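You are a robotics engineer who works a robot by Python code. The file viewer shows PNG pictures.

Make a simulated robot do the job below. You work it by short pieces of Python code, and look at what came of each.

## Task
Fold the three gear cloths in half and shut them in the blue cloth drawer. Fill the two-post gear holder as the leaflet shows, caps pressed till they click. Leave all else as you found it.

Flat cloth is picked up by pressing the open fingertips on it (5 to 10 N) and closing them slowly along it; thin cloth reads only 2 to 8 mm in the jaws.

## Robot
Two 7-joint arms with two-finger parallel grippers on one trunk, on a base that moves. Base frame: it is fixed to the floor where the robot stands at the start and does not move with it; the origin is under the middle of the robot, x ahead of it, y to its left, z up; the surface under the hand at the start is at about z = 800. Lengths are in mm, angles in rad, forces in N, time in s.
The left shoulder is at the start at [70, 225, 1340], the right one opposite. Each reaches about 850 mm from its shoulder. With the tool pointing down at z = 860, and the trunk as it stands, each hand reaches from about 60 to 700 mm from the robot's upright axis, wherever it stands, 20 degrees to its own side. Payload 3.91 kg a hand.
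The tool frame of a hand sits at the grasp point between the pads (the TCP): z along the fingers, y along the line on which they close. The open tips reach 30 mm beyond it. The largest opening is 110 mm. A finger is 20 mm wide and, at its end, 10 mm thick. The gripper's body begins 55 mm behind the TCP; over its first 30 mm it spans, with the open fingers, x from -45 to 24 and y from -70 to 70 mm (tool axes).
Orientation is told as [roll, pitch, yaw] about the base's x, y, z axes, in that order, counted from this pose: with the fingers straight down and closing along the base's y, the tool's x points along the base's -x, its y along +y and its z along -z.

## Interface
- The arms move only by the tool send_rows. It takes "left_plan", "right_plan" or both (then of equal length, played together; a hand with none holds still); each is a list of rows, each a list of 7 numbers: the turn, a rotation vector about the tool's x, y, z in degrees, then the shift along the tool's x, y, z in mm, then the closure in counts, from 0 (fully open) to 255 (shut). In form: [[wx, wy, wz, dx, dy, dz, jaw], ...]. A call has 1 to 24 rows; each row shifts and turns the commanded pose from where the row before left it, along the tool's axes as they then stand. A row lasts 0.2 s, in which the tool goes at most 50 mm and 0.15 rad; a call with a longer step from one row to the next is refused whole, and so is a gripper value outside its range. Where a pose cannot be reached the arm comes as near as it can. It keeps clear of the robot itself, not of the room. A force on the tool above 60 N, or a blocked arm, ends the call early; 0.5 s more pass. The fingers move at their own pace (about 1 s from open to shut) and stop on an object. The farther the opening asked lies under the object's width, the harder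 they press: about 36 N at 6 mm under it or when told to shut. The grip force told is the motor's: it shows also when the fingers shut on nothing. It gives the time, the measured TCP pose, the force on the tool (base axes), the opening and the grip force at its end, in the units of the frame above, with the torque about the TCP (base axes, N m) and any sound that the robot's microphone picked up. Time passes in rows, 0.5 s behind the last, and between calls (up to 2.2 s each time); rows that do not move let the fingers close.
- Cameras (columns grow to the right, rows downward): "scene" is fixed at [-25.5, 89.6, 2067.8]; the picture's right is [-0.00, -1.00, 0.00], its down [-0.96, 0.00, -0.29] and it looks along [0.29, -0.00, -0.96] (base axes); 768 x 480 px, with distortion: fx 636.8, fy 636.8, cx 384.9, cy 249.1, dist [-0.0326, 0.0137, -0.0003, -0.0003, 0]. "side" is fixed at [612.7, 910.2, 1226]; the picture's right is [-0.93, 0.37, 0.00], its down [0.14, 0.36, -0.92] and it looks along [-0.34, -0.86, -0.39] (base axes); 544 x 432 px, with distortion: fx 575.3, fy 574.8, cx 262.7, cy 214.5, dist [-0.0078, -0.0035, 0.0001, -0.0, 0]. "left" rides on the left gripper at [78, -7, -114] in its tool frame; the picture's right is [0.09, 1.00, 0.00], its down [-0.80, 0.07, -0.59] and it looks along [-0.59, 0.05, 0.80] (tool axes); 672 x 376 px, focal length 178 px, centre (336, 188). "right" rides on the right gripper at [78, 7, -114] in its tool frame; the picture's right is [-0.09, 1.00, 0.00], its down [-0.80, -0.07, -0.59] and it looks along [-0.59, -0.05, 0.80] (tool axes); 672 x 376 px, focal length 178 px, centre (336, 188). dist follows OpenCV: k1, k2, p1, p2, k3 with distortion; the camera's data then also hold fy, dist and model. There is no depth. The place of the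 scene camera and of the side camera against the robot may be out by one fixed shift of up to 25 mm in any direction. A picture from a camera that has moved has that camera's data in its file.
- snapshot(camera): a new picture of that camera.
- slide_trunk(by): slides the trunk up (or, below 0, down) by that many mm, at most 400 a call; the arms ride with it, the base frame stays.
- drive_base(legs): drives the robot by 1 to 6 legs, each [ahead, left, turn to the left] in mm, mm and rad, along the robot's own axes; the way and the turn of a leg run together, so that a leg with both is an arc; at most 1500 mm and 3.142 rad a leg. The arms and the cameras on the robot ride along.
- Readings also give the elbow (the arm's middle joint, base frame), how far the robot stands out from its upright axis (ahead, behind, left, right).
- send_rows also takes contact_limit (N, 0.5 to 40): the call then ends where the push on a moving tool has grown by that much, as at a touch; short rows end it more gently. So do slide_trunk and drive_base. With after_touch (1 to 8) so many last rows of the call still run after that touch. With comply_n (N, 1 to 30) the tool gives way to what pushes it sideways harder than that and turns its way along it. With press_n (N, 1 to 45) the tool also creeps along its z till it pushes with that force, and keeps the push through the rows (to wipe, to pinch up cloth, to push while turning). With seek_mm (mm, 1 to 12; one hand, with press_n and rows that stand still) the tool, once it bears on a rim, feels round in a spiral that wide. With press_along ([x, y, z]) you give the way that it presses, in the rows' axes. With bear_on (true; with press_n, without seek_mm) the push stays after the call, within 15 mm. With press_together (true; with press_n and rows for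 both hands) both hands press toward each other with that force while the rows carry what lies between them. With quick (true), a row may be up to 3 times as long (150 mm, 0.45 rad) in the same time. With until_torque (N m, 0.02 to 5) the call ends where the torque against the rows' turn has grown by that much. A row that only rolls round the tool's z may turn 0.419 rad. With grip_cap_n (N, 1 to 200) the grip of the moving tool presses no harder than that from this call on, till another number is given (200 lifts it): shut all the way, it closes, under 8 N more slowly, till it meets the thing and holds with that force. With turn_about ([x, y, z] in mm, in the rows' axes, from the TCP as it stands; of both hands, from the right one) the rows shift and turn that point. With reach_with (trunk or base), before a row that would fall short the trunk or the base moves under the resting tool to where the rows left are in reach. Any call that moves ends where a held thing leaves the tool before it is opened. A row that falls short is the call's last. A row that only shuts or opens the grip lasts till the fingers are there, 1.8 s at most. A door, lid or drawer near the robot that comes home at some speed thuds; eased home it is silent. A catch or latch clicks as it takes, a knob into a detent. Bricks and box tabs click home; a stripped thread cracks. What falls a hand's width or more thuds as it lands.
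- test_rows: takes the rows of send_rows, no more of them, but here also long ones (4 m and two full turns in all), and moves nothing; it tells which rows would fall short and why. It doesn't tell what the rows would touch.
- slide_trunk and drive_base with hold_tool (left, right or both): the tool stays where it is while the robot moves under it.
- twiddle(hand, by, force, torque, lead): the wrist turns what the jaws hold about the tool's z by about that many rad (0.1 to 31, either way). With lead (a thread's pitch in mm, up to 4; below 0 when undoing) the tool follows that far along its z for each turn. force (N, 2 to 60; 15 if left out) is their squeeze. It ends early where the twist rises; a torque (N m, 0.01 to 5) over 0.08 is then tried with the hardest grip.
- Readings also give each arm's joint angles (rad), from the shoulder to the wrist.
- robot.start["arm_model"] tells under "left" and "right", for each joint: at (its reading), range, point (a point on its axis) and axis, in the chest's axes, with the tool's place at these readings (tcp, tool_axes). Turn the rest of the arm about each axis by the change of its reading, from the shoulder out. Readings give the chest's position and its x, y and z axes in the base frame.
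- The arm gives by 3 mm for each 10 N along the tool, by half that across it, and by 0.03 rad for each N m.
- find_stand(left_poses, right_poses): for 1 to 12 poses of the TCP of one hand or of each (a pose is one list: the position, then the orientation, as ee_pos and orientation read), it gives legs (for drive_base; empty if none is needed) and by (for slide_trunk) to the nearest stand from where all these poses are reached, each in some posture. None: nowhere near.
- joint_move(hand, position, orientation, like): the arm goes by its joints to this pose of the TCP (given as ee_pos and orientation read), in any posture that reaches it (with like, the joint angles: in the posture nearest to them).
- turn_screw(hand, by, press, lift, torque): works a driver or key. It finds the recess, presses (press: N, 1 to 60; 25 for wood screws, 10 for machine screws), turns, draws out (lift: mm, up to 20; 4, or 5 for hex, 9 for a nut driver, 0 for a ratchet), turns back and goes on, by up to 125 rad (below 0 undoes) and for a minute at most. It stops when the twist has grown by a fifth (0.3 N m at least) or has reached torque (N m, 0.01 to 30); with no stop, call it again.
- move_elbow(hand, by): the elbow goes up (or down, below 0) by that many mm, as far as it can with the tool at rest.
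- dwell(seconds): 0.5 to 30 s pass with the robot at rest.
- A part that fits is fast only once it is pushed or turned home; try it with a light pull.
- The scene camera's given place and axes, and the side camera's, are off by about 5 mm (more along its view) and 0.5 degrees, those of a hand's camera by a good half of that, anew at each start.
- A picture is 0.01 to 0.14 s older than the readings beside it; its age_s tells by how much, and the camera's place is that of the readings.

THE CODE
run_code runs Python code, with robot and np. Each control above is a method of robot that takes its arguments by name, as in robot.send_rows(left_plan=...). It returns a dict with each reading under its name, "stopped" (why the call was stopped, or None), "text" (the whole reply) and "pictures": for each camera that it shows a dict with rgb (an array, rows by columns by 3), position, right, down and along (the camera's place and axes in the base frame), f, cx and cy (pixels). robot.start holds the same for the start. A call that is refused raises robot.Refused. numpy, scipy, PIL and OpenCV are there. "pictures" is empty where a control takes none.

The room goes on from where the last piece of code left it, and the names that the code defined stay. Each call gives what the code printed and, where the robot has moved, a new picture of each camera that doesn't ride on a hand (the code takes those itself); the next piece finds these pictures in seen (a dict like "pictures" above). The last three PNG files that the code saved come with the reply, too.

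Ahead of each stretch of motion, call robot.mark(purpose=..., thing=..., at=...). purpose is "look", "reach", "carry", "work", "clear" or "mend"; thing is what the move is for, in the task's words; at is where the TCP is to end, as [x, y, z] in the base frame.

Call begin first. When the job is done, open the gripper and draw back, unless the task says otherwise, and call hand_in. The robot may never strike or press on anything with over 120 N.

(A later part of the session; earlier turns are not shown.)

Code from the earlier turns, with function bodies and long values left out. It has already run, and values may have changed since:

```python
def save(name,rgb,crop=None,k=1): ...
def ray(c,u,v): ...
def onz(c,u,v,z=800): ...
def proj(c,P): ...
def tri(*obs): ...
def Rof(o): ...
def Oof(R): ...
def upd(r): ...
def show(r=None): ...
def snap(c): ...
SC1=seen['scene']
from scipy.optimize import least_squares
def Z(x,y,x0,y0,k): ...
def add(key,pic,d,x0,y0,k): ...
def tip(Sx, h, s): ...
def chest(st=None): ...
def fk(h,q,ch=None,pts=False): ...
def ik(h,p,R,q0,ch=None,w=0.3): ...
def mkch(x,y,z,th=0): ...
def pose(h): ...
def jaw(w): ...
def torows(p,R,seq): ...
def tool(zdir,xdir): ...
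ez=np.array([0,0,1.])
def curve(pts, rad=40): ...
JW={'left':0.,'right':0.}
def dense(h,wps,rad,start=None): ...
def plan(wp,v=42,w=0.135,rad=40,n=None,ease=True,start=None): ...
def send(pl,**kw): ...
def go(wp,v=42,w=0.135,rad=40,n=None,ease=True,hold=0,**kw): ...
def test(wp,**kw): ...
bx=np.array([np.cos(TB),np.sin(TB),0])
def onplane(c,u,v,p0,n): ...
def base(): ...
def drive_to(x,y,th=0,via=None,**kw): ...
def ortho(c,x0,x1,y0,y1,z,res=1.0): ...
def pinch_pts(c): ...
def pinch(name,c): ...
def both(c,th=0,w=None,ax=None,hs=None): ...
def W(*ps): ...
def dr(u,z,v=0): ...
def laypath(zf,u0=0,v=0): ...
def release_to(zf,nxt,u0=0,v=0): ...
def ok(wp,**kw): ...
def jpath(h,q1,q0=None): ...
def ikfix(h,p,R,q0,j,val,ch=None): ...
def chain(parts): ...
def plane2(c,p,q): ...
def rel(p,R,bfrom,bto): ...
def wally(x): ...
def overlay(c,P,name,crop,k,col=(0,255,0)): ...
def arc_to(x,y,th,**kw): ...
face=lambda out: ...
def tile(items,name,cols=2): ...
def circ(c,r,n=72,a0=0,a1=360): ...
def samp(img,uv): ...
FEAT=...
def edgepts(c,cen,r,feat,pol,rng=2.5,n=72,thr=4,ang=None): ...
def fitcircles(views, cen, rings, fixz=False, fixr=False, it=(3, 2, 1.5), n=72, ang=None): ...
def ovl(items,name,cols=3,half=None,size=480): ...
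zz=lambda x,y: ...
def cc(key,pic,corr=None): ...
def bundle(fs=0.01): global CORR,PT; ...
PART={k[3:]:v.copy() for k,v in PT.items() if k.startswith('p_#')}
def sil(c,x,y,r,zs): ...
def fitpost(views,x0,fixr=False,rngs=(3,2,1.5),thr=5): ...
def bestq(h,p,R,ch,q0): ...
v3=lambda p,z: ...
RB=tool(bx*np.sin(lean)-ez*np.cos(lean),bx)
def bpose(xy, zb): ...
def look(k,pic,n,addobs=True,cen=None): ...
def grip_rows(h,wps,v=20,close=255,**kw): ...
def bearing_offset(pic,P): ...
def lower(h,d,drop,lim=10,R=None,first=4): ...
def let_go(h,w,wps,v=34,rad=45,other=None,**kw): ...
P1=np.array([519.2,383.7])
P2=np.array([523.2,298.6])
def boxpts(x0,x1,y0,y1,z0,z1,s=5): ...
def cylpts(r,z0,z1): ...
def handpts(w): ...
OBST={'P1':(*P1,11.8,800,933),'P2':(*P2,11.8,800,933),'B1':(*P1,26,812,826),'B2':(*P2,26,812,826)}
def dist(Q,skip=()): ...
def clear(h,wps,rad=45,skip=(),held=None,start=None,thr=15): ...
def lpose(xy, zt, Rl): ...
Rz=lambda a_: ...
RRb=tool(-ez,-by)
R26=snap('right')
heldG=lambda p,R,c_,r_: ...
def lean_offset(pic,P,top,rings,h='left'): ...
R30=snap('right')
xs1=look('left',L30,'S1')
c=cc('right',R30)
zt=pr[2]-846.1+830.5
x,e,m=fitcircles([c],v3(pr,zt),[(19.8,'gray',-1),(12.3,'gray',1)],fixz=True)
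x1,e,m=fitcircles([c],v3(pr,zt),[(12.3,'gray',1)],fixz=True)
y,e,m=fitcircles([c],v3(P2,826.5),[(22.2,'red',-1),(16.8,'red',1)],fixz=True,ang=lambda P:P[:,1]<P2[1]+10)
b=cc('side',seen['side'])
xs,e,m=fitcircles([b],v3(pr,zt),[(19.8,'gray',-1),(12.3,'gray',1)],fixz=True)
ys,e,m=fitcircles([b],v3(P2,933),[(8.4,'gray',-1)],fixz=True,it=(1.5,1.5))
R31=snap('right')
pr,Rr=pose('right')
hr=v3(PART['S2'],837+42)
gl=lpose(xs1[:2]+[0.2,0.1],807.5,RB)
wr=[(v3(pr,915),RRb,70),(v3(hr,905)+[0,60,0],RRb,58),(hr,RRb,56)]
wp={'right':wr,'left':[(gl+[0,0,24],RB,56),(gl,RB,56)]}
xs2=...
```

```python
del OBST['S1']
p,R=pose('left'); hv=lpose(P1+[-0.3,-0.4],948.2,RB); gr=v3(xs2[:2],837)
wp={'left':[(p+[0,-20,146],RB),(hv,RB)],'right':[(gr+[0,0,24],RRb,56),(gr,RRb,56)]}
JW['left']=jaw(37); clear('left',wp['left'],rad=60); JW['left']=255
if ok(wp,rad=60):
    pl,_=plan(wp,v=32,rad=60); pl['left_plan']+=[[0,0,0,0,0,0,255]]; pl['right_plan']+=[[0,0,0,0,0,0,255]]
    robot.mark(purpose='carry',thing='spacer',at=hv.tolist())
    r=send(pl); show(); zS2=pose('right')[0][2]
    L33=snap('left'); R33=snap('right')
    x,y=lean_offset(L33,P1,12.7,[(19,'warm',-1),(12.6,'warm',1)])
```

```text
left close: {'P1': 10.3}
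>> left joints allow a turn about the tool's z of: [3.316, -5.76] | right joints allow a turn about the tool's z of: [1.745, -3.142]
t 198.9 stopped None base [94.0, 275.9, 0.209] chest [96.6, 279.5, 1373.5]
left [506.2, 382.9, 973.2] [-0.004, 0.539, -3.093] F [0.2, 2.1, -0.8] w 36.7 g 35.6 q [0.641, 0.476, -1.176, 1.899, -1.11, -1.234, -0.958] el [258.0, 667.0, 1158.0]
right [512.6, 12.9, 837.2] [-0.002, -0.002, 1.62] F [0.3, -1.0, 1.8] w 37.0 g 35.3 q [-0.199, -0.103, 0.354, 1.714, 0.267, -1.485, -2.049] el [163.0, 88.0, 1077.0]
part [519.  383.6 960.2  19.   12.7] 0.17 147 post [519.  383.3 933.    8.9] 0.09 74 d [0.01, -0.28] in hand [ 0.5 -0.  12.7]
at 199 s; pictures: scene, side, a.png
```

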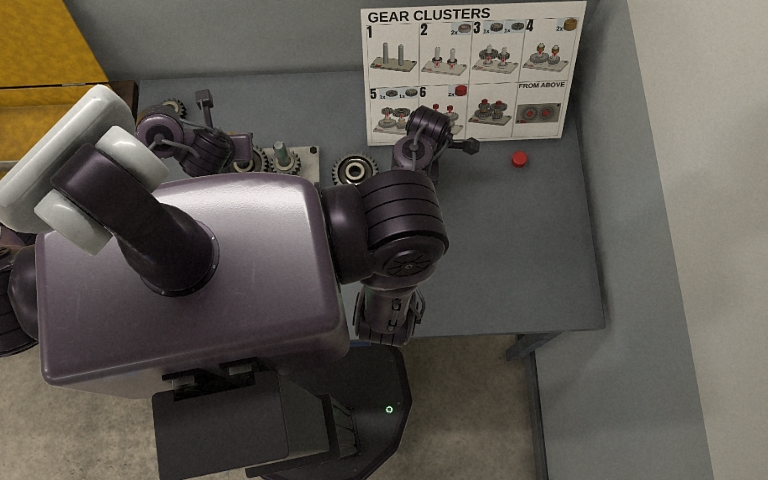

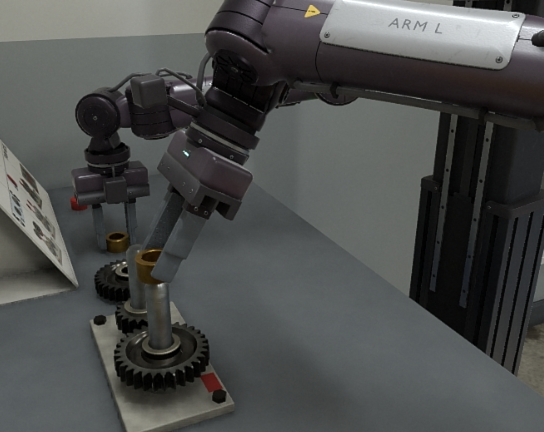

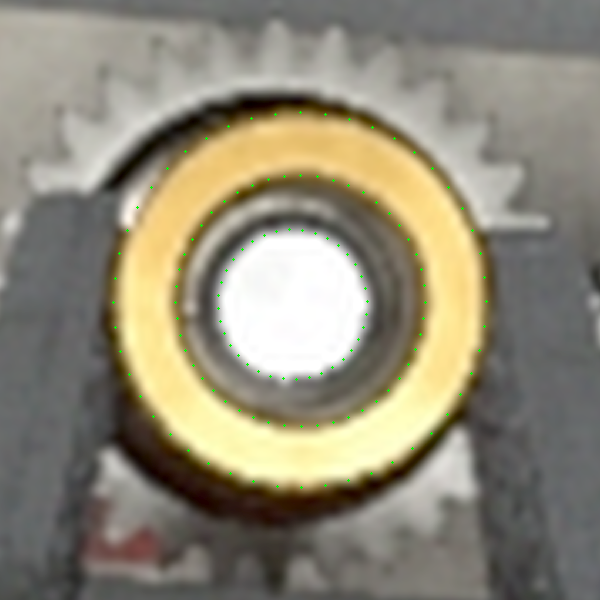

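```python
p,R=pose('left'); tgt=lpose(P1,856+7.2,RB)
robot.mark(purpose='carry',thing='spacer',at=tgt.tolist())
r=lower('left',y[:2]-x[:2],p[2]-tgt[2],lim=10); show()
p,R=pose('left'); zu=(p+30*R[:,2])[2]-7.2; print('underside z',zu)
if zu<860:
    OBST['S1']=(*P1,19,858,878); del OBST['S2']
    pr,Rr=pose('right'); hov=lpose(PART['g1'],809+45,RB)
    wl=[(v3(p,980),RB,54),(v3(hov,968)+[-30,-40,0],RB,78),(hov,RB,80)]
    hvr=v3(P2+[1.0,0.5],zS2+141); wr=[(pr+[0,5,100],RRb),(hvr+[0,-90,3],RRb),(hvr,RRb)]
    JW['left']=jaw(52); clear('left',wl+[(hov-[0,0,45],RB,80)],rad=40)
    robot.mark(purpose='carry',thing='second spacer',at=hvr.tolist())
    r=let_go('left',52,wl,v=32,rad=40,other={'right':wr}); show()
    L34=snap('left'); R34=snap('right'); save('b.png',L34['rgb'],k=2)
    xg1=look('left',L34,'g1')
    c=cc('right',R34); pr,Rr=pose('right'); zt=pr[2]-zS2+820.4
    x,e,m=fitcircles([c],v3(pr,zt),[(19.1,'warm',-1),(12.2,'warm',1)],fixz=True); print('spacer',x,e,m)
    ovl([(c,[circ(x[:3],r_,48) for r_ in x[3:]]+[circ(v3(P2,857.5),20,48),circ(v3(P2,933),8.4,24)])],'c.png',1,size=700)
```

```text
>> left joints allow a turn about the tool's z of: [2.967, -4.363] | stopped in row 19 (left hand): the force on the tool changed by as much as was asked; the commanded pose now lies on the row's line, as far along as the tool got
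t 203.5 stopped stopped in row 19 (left hand): the force on the tool changed by as much as was asked; the commanded pose now lies on the row's line, as far along as the tool got base [94.0, 275.9, 0.209] chest [96.5, 279.6, 1373.4]
left [506.9, 382.6, 892.6] [-0.004, 0.539, -3.093] F [0.4, 0.3, 1.0] w 36.7 g 36.2 q [0.806, 0.506, -1.602, 1.742, -0.56, -1.084, -1.152] el [281.0, 679.0, 1185.0]
right [512.5, 13.0, 837.2] [-0.002, -0.002, 1.62] F [0.2, -0.8, 1.6] w 37.0 g 36.1 q [-0.199, -0.101, 0.354, 1.714, 0.267, -1.487, -2.049] el [163.0, 88.0, 1077.0]
underside z 859.6535343206341
left close: {'P1': 9.8, 'g1': 8.5, 'G1h': 13.3, 'S1': 6.7}
>> left joints allow a turn about the tool's z of: [2.269, -4.014] | right joints allow a turn about the tool's z of: [0.349, -2.094]
t 208.1 stopped None base [94.0, 275.9, 0.209] chest [98.0, 281.1, 1373.5]
left [647.7, 559.2, 880.5] [0.002, 0.545, -3.096] F [-0.5, 1.4, 1.9] w 78.3 g 0.1 q [0.822, 0.614, -1.314, 1.304, -0.541, -0.606, -1.571] el [271.0, 706.0, 1203.0]
right [524.3, 299.8, 977.9] [0.0, -0.002, 1.62] F [-0.4, -1.8, -1.9] w 37.0 g 35.7 q [0.099, 0.056, -0.536, 1.827, 0.311, -1.894, -1.178] el [255.0, 76.0, 1077.0]
g1 left [658.5 559.6 830.5  19.5  12.8] d [-0.6 -1.2] 0.29 147
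spacer [523.3 300.3 961.1  18.9  12.5] 0.35116715581932434 140
at 208 s; pictures: scene, side, b.png, c.png
```

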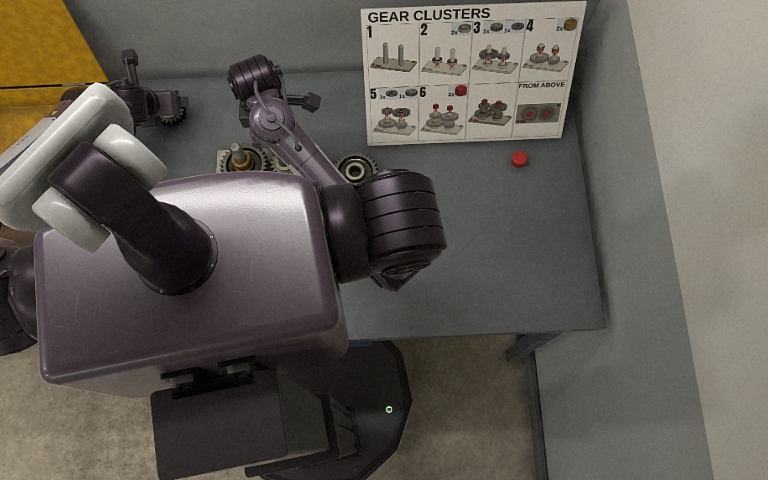

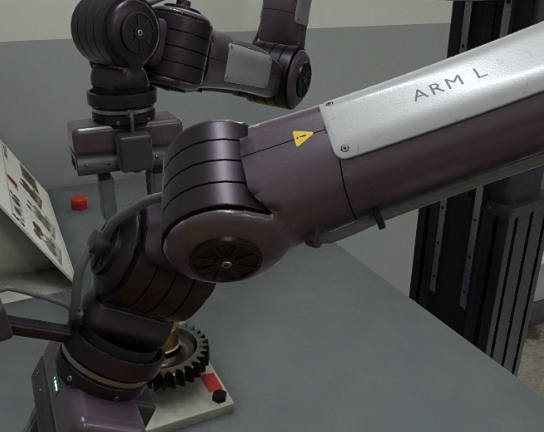

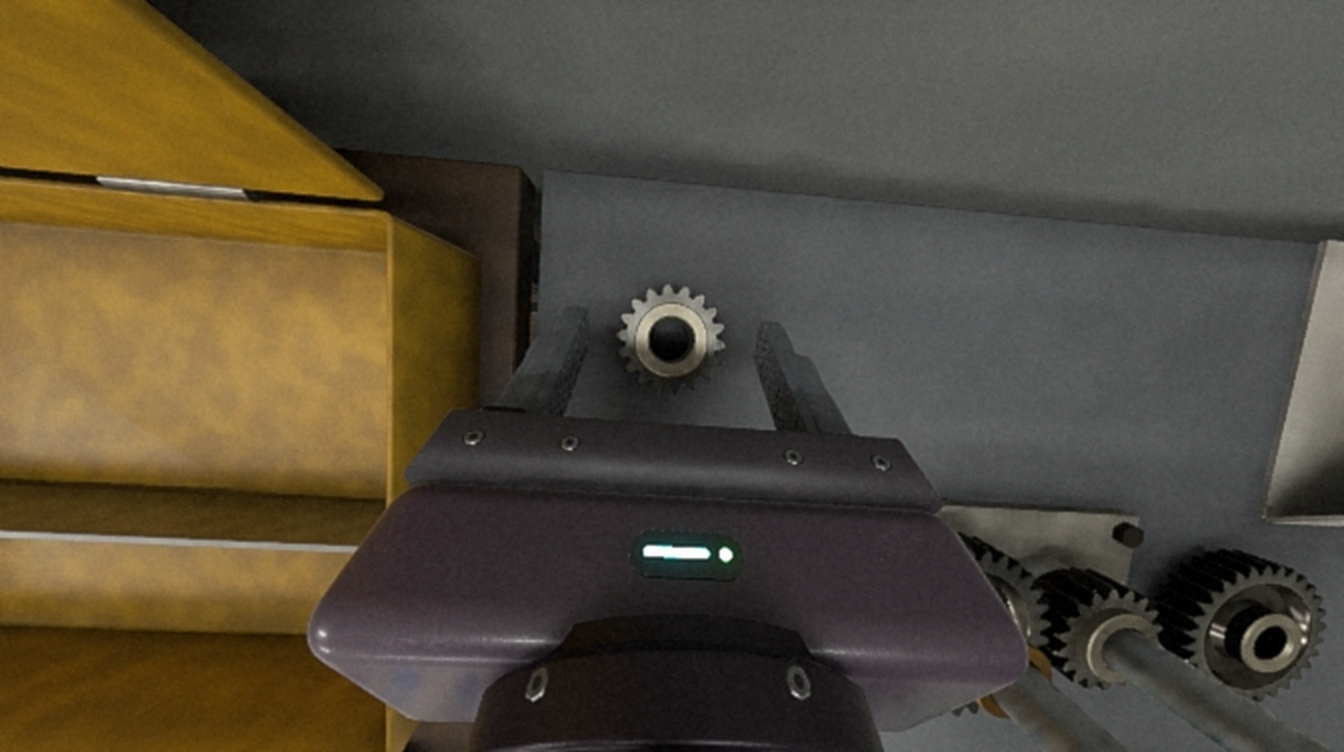

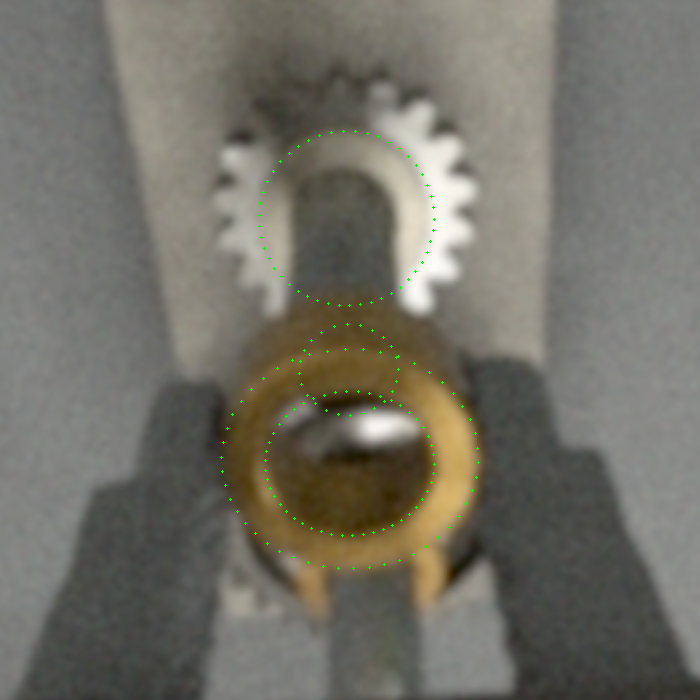

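```python
pr,Rr=pose('right')
robot.mark(purpose='carry',thing='second spacer',at=v3(P2,zS2+57).tolist())
r=lower('right',[0.1,-1.1],pr[2]-(zS2+57.2),lim=10); show()
print('underside',pose('right')[0][2]-zS2+800.3)
R35=snap('right'); save('c.png',R35['rgb'],(236,90,436,230),5)
```

```text
>> right joints allow a turn about the tool's z of: [1.047, -2.967]
t 212.0 stopped None base [94.0, 275.9, 0.209] chest [97.3, 281.0, 1373.6]
left [647.3, 559.5, 880.9] [0.0, 0.545, -3.096] F [-0.6, 1.4, 1.7] w 78.3 g 0.1 q [0.822, 0.614, -1.314, 1.304, -0.541, -0.606, -1.571] el [271.0, 706.0, 1203.0]
right [524.4, 299.3, 895.8] [-0.002, -0.002, 1.62] F [0.7, -1.7, 5.9] w 37.0 g 35.9 q [0.033, 0.012, -0.492, 1.639, 0.29, -1.658, -1.211] el [233.0, 84.0, 1074.0]
underside 858.8999999999999
at 212 s; pictures: scene, side, c.png
```

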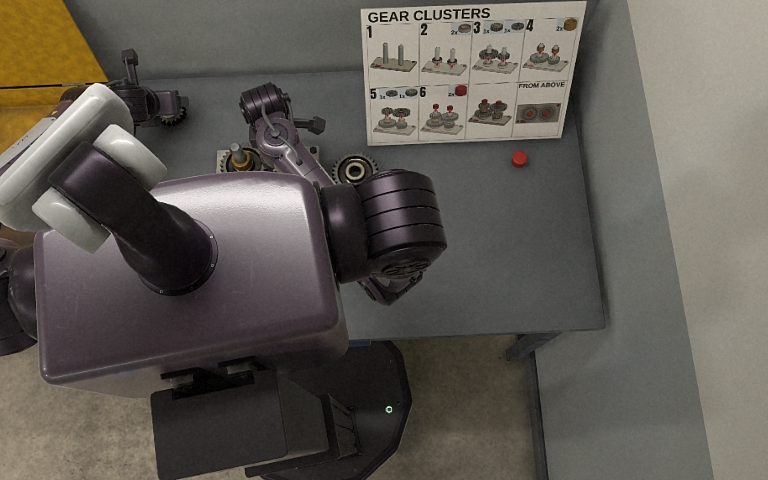

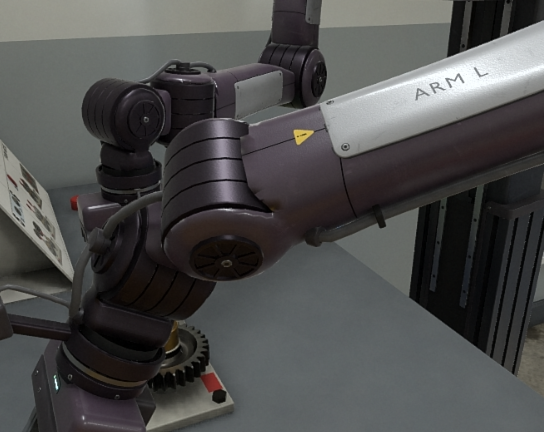

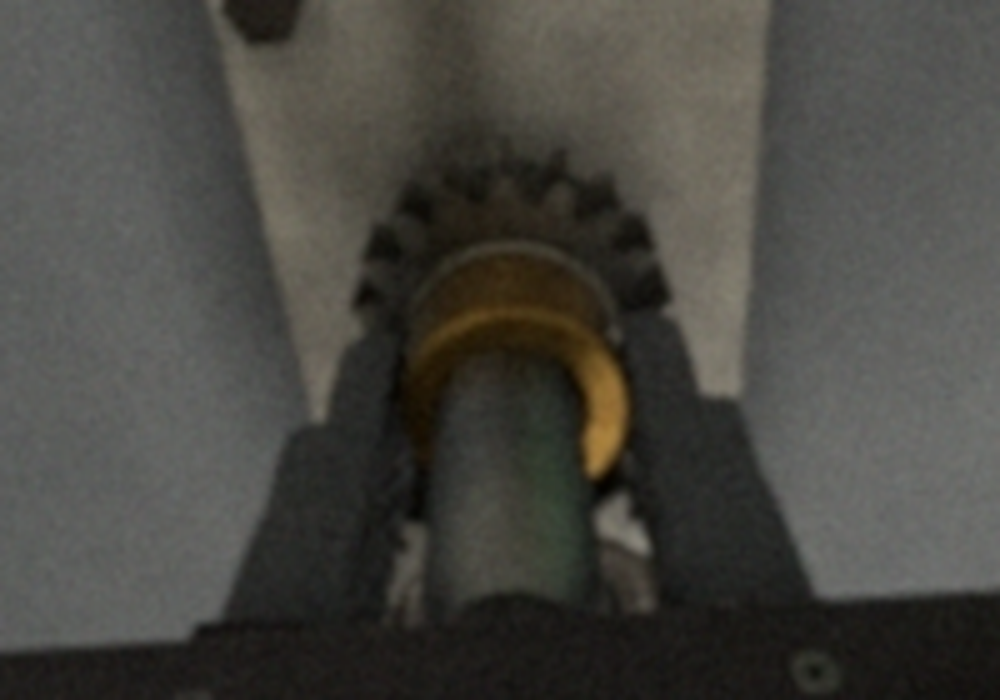

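```python
OBST['S2']=(*P2,19,858,880); OBST['S1']=(*P1,19,858,880)
pr,Rr=pose('right'); hr=v3(PART['G2'],839+45)
gl=lpose(xg1[:2]+[0.2,0.2],809,RB)
wr=[(v3(pr,925)+[0,-10,0],RRb,66),(v3(hr,912)+[0,35,0],RRb,106),(hr,RRb,110)]
JW['right']=jaw(52); clear('right',wr+[(hr-[0,0,45],RRb,110)],rad=25,thr=20)
wp={'right':wr,'left':[(gl+[0,0,26],RB,80),(gl,RB,80)]}
if ok(wp,rad=25):
    pl,_=plan(wp,v=28,rad=25)
    pl['right_plan']=[[0,0,0,0,0,0,jaw(52)]]*2+pl['right_plan']+[[0,0,0,0,0,0,0]]
    pl['left_plan']=[[0,0,0,0,0,0,JW['left']]]*2+pl['left_plan']+[[0,0,0,0,0,0,255]]
    robot.mark(purpose='reach',thing='upper gears',at=hr.tolist())
    r=send(pl); show()
    L36=snap('left'); R36=snap('right'); tile([(L36,(236,90,436,230),4),(R36,(236,90,436,230),4)],'b.png')
    xG2=look('right',R36,'G2')
```

```text
right close: {'P2': 14.9, 'G2': 4.5, 'g2h': 16.6, 'S2': 7.7}
>> left joints allow a turn about the tool's z of: [2.269, -3.84] | right joints allow a turn about the tool's z of: [1.396, -2.618]
t 217.1 stopped None base [94.0, 275.9, 0.209] chest [97.4, 280.2, 1373.5]
left [646.6, 559.2, 833.7] [0.002, 0.541, -3.096] F [-0.6, 0.5, 2.2] w 60.1 g 35.8 q [0.789, 0.539, -1.368, 1.147, -0.426, -0.532, -1.637] el [276.0, 687.0, 1188.0]
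right [513.3, 154.3, 881.8] [0.002, 0.0, 1.62] F [-0.1, 0.0, 0.3] w 107.6 g 0.0 q [-0.218, 0.031, -0.105, 1.838, 0.195, -1.616, -1.499] el [164.0, 56.0, 1077.0]
G2 right [513.8 155.  830.5  20.   12.7] d [0.4 0.1] 0.39 134
at 217 s; pictures: scene, side, b.png
```

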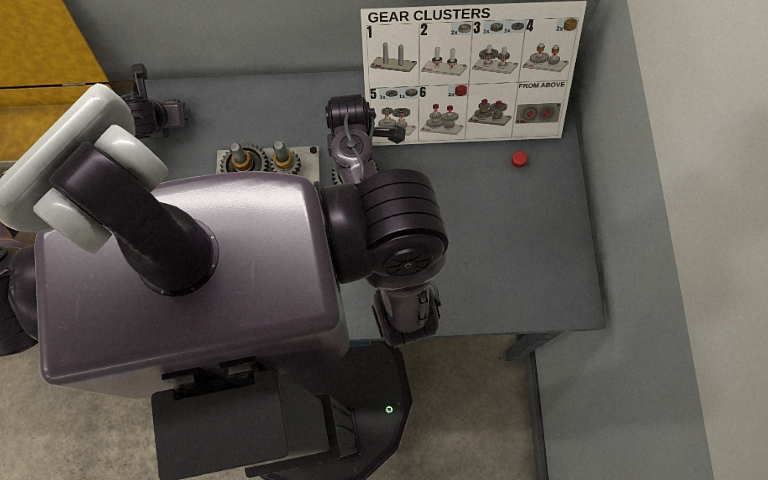

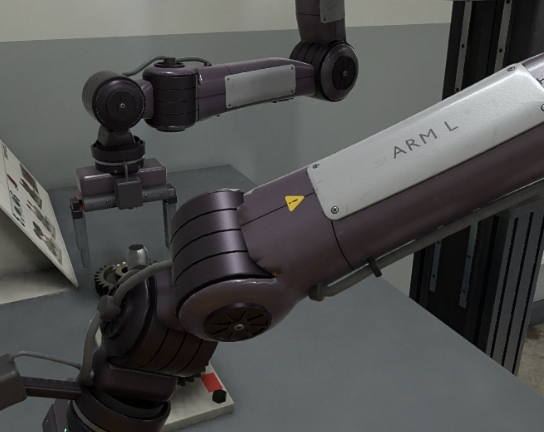

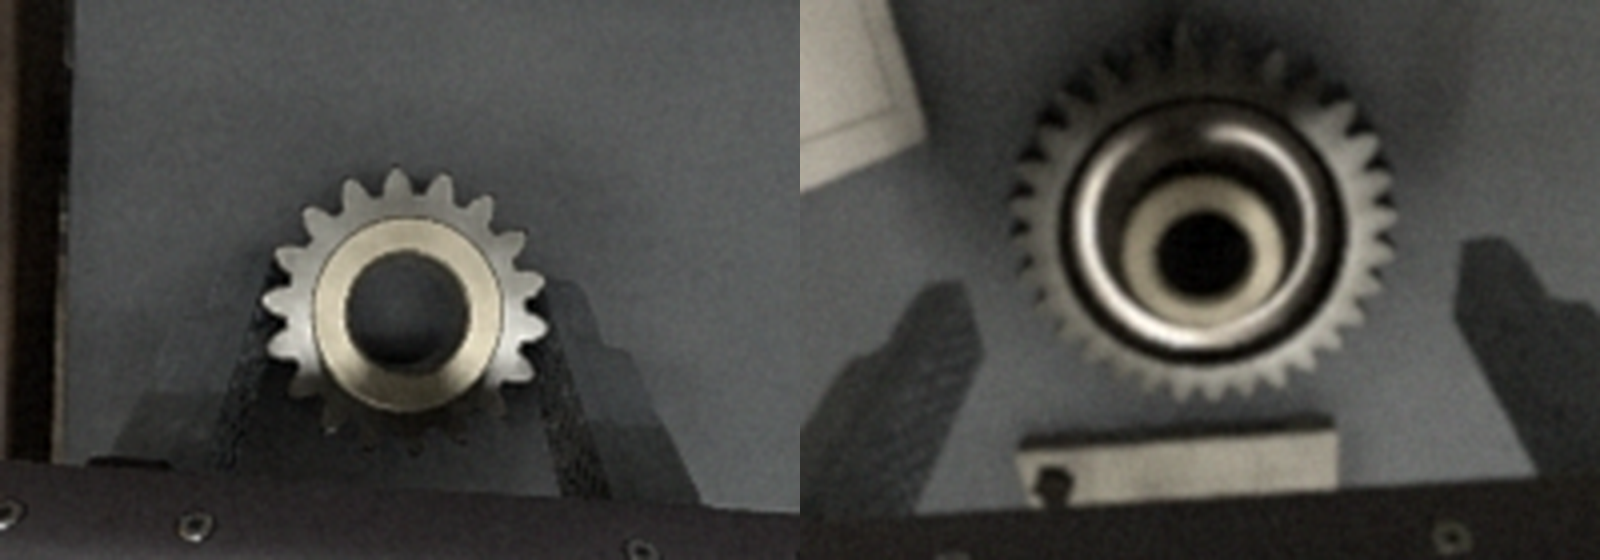

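```python
del OBST['g1']
p,R=pose('left'); zg1=(p+30*R[:,2])[2]; hv=lpose(P1+[-0.3,-0.4],zg1+142,RB); gr=v3(xG2[:2]+[0.8,0],839)
wp={'left':[(p+[-25,-25,148],RB),(hv,RB)],'right':[(gr+[0,0,28],RRb,110),(gr,RRb,110)]}
JW['left']=jaw(60); clear('left',wp['left'],rad=60,held=(60,heldG(p,R,xg1[:2],31.5))); JW['left']=255
if ok(wp,rad=60):
    pl,_=plan(wp,v=30,rad=60); pl['left_plan']+=[[0,0,0,0,0,0,255]]; pl['right_plan']+=[[0,0,0,0,0,0,255]]
    robot.mark(purpose='carry',thing='upper small gear',at=hv.tolist())
    r=send(pl); show(); zG2=pose('right')[0][2]
    L37=snap('left'); R37=snap('right')
    x,y=lean_offset(L37,P1,831.3-zg1,[(19.8,'gray',-1),(13,'gray',1)])
```

```text
left close: {'P1': 9.6}
>> left joints allow a turn about the tool's z of: [3.316, -5.934] | right joints allow a turn about the tool's z of: [2.094, -3.491]
t 221.2 stopped None base [94.0, 275.9, 0.209] chest [97.4, 279.8, 1373.4]
left [507.2, 382.3, 975.7] [0.002, 0.537, -3.087] F [0.9, 1.2, -2.7] w 60.1 g 36.1 q [0.682, 0.469, -1.204, 1.895, -1.164, -1.213, -0.878] el [267.0, 667.0, 1164.0]
right [514.9, 155.7, 838.7] [-0.004, 0.0, 1.62] F [0.1, -0.5, -0.7] w 97.5 g 35.8 q [-0.208, 0.005, -0.087, 1.705, 0.175, -1.492, -1.501] el [166.0, 64.1, 1076.0]
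part [519.4 383.1 973.2  19.1  13.1] 0.11 147 post [519.1 383.3 933.    8.8] 0.1 74 d [-0.24, 0.26] in hand [-0.1  0.1 23.3]
at 221 s; pictures: scene, side, a.png
```

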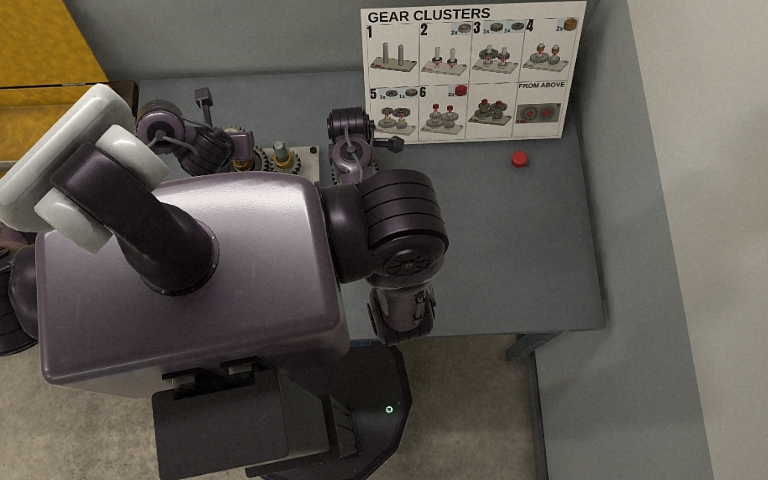

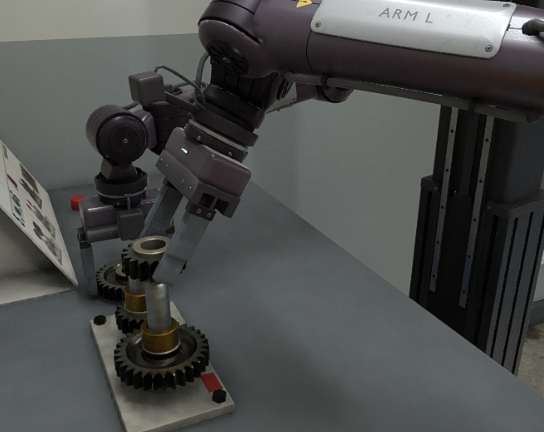

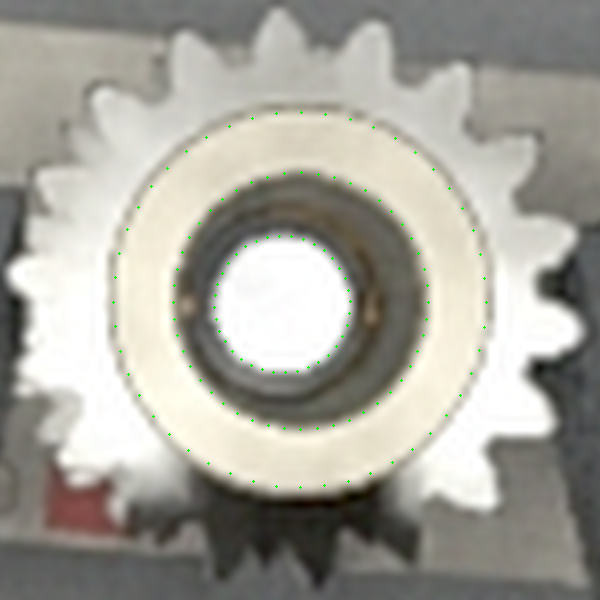

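```python
p,R=pose('left'); tgt=lpose(P1,zg1+78.5,RB)
robot.mark(purpose='carry',thing='upper small gear',at=tgt.tolist())
r=lower('left',y[:2]-x[:2],p[2]-tgt[2],lim=12); show()
p,R=pose('left'); zu=(p+30*R[:,2])[2]-zg1+800.3; print('underside z',zu)
RV=tool(-ez,bx)
if zu<882.5:
    OBST['g1']=(*P1,31.5,885,907); OBST['g1h']=(*P1,20,880,912); del OBST['G2']
    pr,Rr=pose('right'); hov=v3(PART['C1'],838+42)
    wl=[(v3(p,985),RB,74),(v3(hov,975)+[10,-40,0],RV,54),(hov,RV,50)]
    hvr=v3(P2+[1.0,0.5],zG2+143); wr=[(pr+[0,0,110],RRb),(hvr+[0,-100,3],RRb),(hvr,RRb)]
    JW['left']=jaw(74); clear('left',wl+[(hov-[0,0,42],RV,50)],rad=40)
    JW['right']=jaw(97.5); clear('right',wr,rad=40,held=(97.5,heldG(pr,Rr,xG2[:2],50.5))); JW['right']=255
    print(ok({'left':wl+[(hov-[0,0,42],RV,50),(hov+[0,0,100],RV),(v3(P1,985),RV),(v3(P1,940),RV)]},rad=30,v=48))
```

```text
>> left joints allow a turn about the tool's z of: [3.142, -4.538]
t 224.3 stopped None base [94.0, 275.9, 0.209] chest [96.9, 279.7, 1373.6]
left [507.9, 382.8, 914.9] [0.002, 0.539, -3.087] F [-0.9, 1.0, 5.2] w 60.1 g 35.7 q [0.806, 0.515, -1.532, 1.792, -0.695, -1.107, -1.072] el [281.0, 681.0, 1187.0]
right [515.2, 155.8, 838.7] [-0.004, 0.0, 1.62] F [3.2, -1.2, -0.3] w 97.5 g 36.1 q [-0.206, 0.005, -0.086, 1.703, 0.175, -1.491, -1.503] el [166.0, 65.0, 1076.0]
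underside z 881.4691519073383
left close: {'C1': 9.5, 'g1': 5.2}
right close: {'P2': 10.5}
True
at 224 s; pictures: scene, side
```

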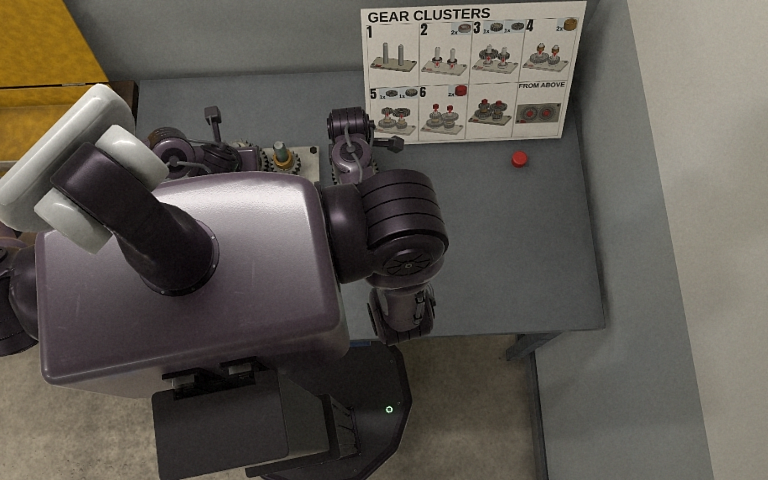

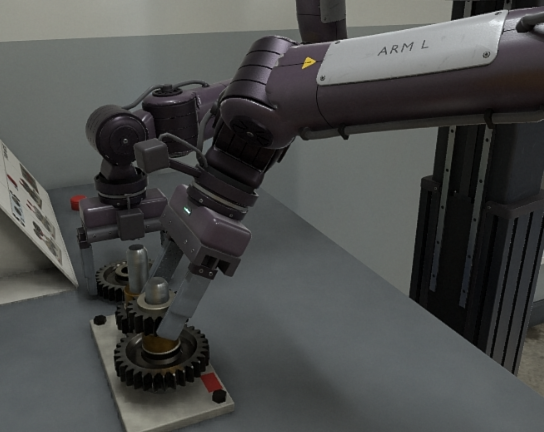

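```python
robot.mark(purpose='carry',thing='upper large gear',at=hvr.tolist())
r=let_go('left',74,wl,v=28,rad=40,other={'right':wr}); show()
L38=snap('left'); R38=snap('right'); save('b.png',L38['rgb'],k=2)
xc1=look('left',L38,'C1',addobs=False)
c=cc('right',R38); pr,Rr=pose('right'); zt=pr[2]-zG2+831
x,e,m=fitcircles([c],v3(pr,zt)+[-1,0,0],[(20,'gray',-1),(12.6,'gray',1)],fixz=True); print('hub',x,e,m)
c2=cc('right',R37); x0_,e,m=fitcircles([c2],[513.8,155,831],[(20,'gray',-1),(12.6,'gray',1)],fixz=True); print('hub at pick',x0_,e,m)
ovl([(c,[circ(x[:3],r_,48) for r_ in x[3:]]+[circ(v3(x,zt-5.5),50,96)]),(cc('left',L38),[circ(xc1[:3],xc1[3],48),circ(v3(xc1,800.3),15.2,48)])],'c.png',2,size=700)
```

```text
>> left joints allow a turn about the tool's z of: [2.443, -4.189] | right joints allow a turn about the tool's z of: [0.349, -1.571]
t 229.4 stopped None base [94.0, 275.9, 0.209] chest [98.1, 281.1, 1373.5]
left [459.1, 564.2, 877.3] [-0.005, 0.004, -3.096] F [0.7, 0.0, 2.3] w 51.3 g 0.0 q [1.063, 0.782, -1.667, 1.63, -1.119, -0.389, -0.953] el [269.0, 747.0, 1261.0]
right [525.0, 299.9, 981.9] [0.002, 0.0, 1.611] F [1.0, -1.3, -7.2] w 97.5 g 36.0 q [0.084, 0.023, -0.485, 1.836, 0.182, -1.902, -1.094] el [249.0, 84.0, 1076.0]
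C1 left [459.  562.8 819.9  16. ] d [-0.3 -0.6] 0.14 73
hub [524.  297.6 974.2  19.8  12. ] 0.2278898552854721 119
hub at pick [514.2 153.6 831.   19.9  11.7] 0.2399217325195263 117
at 229 s; pictures: scene, side, b.png, c.png
```

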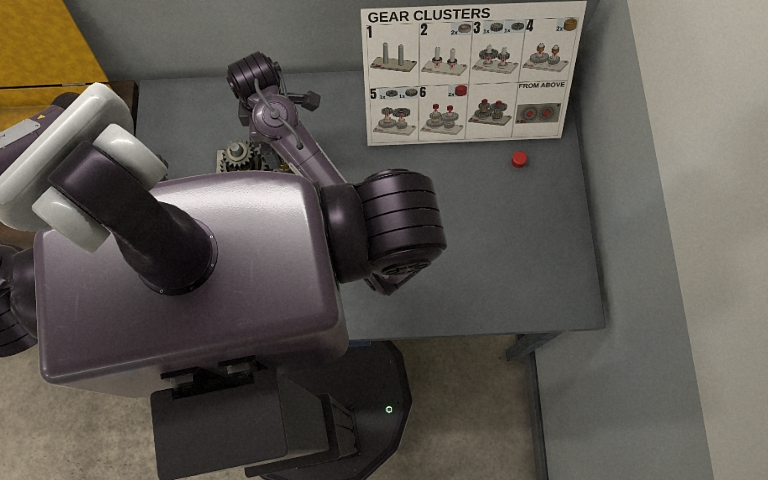

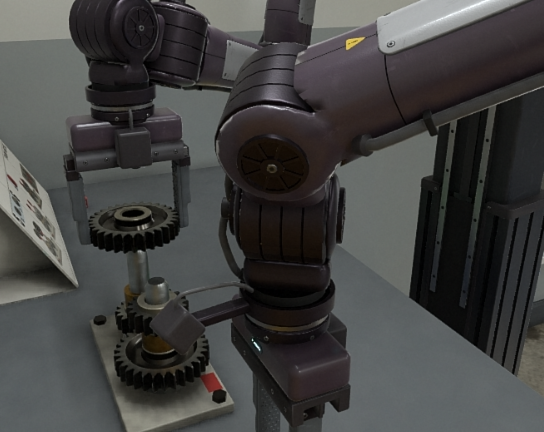

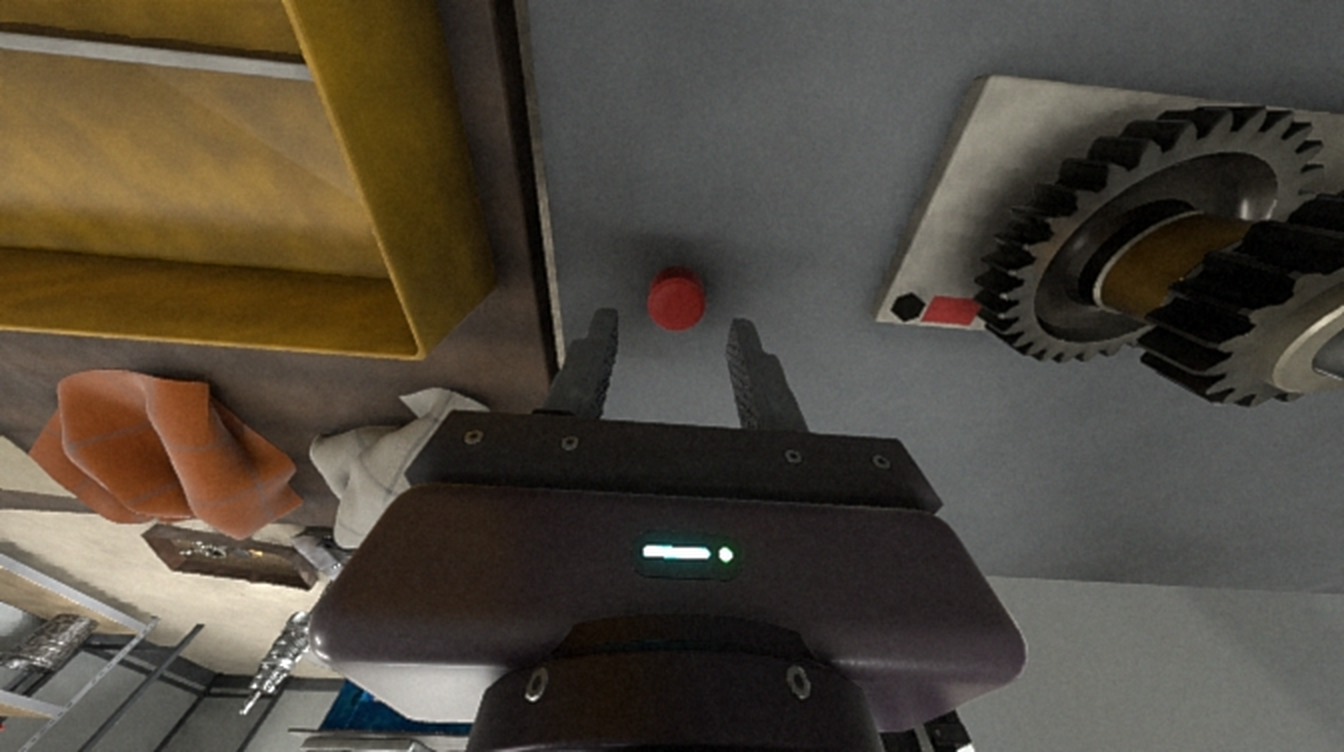

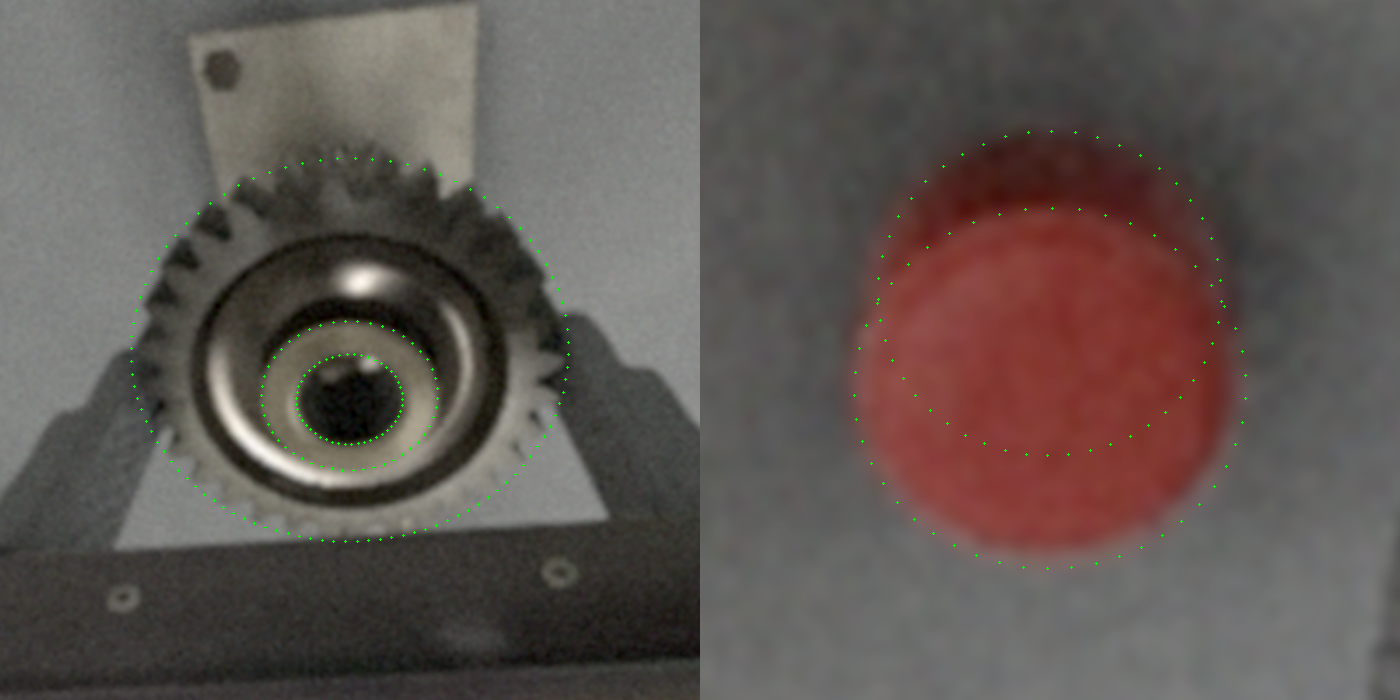

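```python
pr,Rr=pose('right')
robot.mark(purpose='carry',thing='upper large gear',at=v3(P2,919).tolist())
r=lower('right',[-0.7,1.2],pr[2]-(zG2+79.3),lim=14,first=5); show()
print('underside',pose('right')[0][2]-zG2+800.3)
R39=snap('right'); save('c.png',R39['rgb'],(236,90,436,230),5)
def fitcap(c,cen,zb,H_=19.5,r0=15.3,ang=None):
    # silhouette of an upright red cylinder, fitted through its redness edge
    x=np.array([cen[0],cen[1],r0]); img=FEAT['red'](c['rgb'].astype(np.float32))
    def outline(x):
        d=c['position'][:2]-x[:2]; t=np.radians(np.arange(0,360,5)); nrm=np.c_[np.cos(t),np.sin(t)]
        near=(nrm@d)>x[2]; return np.c_[x[:2]+x[2]*nrm,np.where(near,zb,zb+H_)],np.c_[x[:2]+(x[2]+.5)*nrm,np.where(near,zb,zb+H_)],near
    for rng in(3,2,1.5):
        P,Po,near=outline(x); uv=proj(c,P); nr=proj(c,Po)-uv; nr/=np.linalg.norm(nr,axis=1)[:,None]
        s=np.arange(-rng-.5,rng+.51,0.1); pr_=samp(img,uv[:,None]+s[None,:,None]*nr[:,None]); g=-(pr_[:,10:]-pr_[:,:-10]); k=g.argmax(1); okk=(g.max(1)>4)&(k>0)&(k<g.shape[1]-1)
        pts=uv+s[5:-5][k][:,None]*nr; t=np.radians(np.arange(0,360,5)); nrm=np.c_[np.cos(t),np.sin(t)]
        f=lambda y:(((proj(c,np.c_[y[:2]+y[2]*nrm,P[:,2]])-pts)*nr).sum(1))[okk]
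        so=least_squares(f,x,loss='cauchy',f_scale=0.4); x=so.x
    return x,round(float(np.median(np.abs(so.fun))),2),int(okk.sum())
xc1,e,m=fitcap(cc('left',L38),PART['C1'],800.3); print(xc1,e,m)
print(fitcap(cc('right',R26),PART['C2'],800.3),fitcap(cc('scene',SC1),PART['C2'],800.3))
```

```text
>> right joints allow a turn about the tool's z of: [0.698, -2.443]
t 232.7 stopped None base [94.0, 275.9, 0.209] chest [97.5, 280.7, 1373.6]
left [459.0, 564.0, 877.7] [-0.007, 0.005, -3.096] F [0.8, 0.0, 2.1] w 51.3 g 0.1 q [1.063, 0.782, -1.667, 1.63, -1.119, -0.389, -0.953] el [269.0, 747.0, 1262.0]
right [524.2, 300.5, 919.5] [0.0, -0.002, 1.611] F [1.3, -2.9, -3.3] w 97.5 g 35.7 q [0.037, 0.012, -0.471, 1.702, 0.171, -1.726, -1.103] el [234.0, 84.0, 1075.0]
underside 881.0999999999999
[459.  563.2  15.1] 0.31 72
(array([ 551.4, -194.9,   15.4]), 0.36, 65) (array([ 550.7, -194.2,   14.8]), 0.16, 72)
at 233 s; pictures: scene, side, c.png
```

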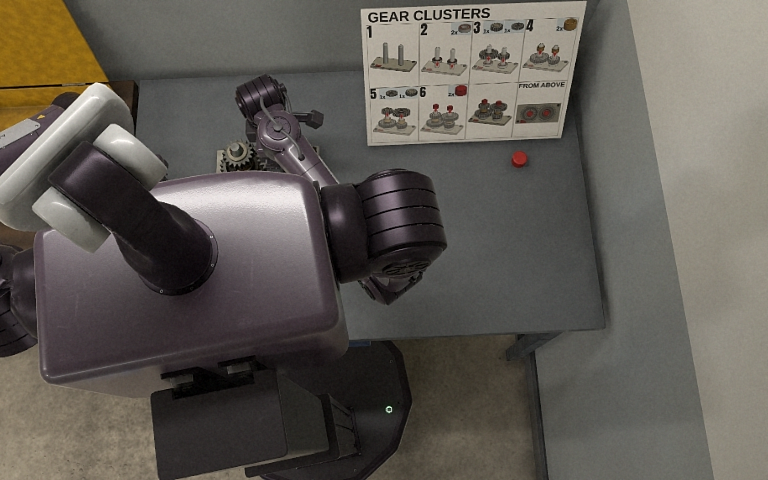

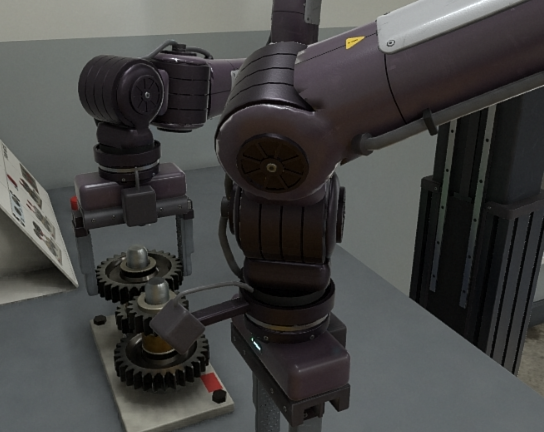

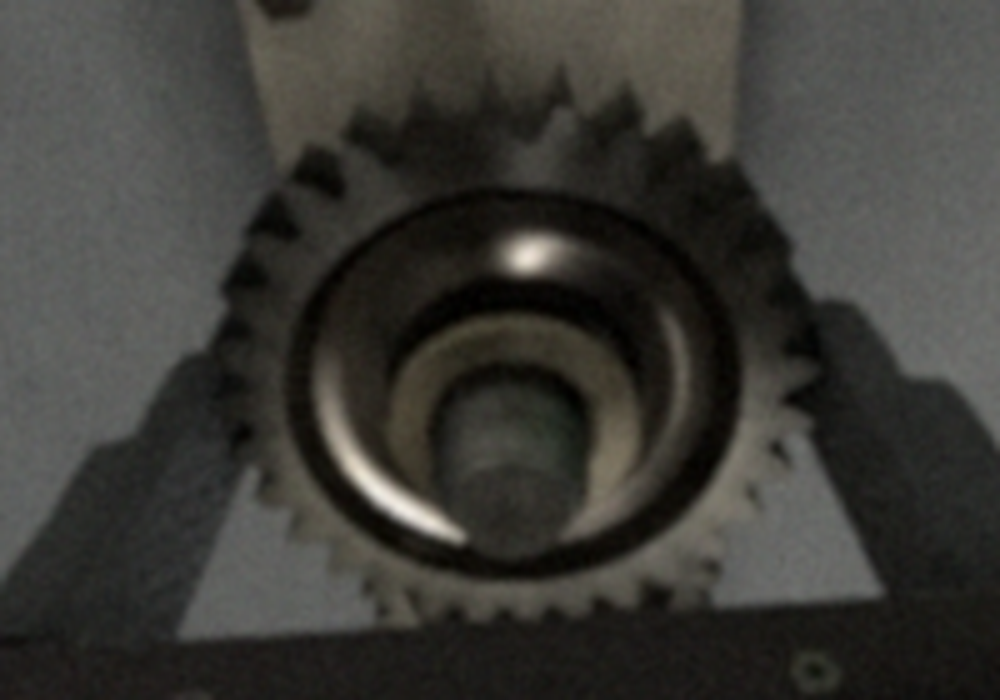

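```python
OBST['G2']=(*P2,50.5,886,907); OBST['G2h']=(*P2,20,881,912.5)
pr,Rr=pose('right'); hr=v3([551.8,-194.7],836+42)
gl=v3(xc1[:2],836)
wr=[(v3(pr,965),RRb,108),(v3(hr,935)+[-25,90,0],RRb,56),(hr,RRb,50)]
JW['right']=0; clear('right',wr+[(hr-[0,0,42],RRb,50)],rad=35,thr=25)
wp={'right':wr,'left':[(gl+[0,0,24],RV,50),(gl,RV,50)]}
if ok(wp,rad=35):
    pl,_=plan(wp,v=36,rad=35)
    pl['right_plan']=[[0,0,0,0,0,0,0]]*2+pl['right_plan']+[[0,0,0,0,0,0,jaw(50)]]
    pl['left_plan']=[[0,0,0,0,0,0,JW['left']]]*2+pl['left_plan']+[[0,0,0,0,0,0,255]]
    robot.mark(purpose='reach',thing='caps',at=hr.tolist())
    r=send(pl); show(); zC1=pose('left')[0][2]
    L40=snap('left'); R40=snap('right'); tile([(L40,(236,90,436,230),4),(R40,(236,90,436,230),4)],'b.png')
    xc2,e,m=fitcap(cc('right',R40),PART['C2'],800.3); print(xc2,e,m)
    xc1h,e,m=fitcap(cc('left',L40),xc1,800.3); print(xc1h,e,m)
```

```text
right close: {'C2': 9.4, 'G2': 3.1, 'leaflet': 15.8}
>> left joints allow a turn about the tool's z of: [2.269, -6.283] | right joints allow a turn about the tool's z of: [6.283, -2.793]
t 238.8 stopped None base [94.0, 275.9, 0.209] chest [97.6, 279.2, 1373.8]
left [459.5, 562.0, 836.2] [0.002, 0.0, -3.095] F [1.9, 0.9, 1.0] w 29.9 g 36.5 q [0.998, 0.724, -1.695, 1.503, -1.016, -0.382, -1.035] el [272.0, 734.0, 1243.0]
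right [553.5, -195.1, 878.4] [0.002, 0.0, 1.623] F [0.0, 0.2, -0.6] w 49.1 g 0.1 q [0.12, 0.141, 0.873, 1.407, -0.059, -1.588, -2.239] el [266.0, 27.0, 1083.0]
[ 551.  -194.9   15.3] 0.24 63
[459.4 561.8  14.9] 0.25 72
at 239 s; pictures: scene, side, b.png
```

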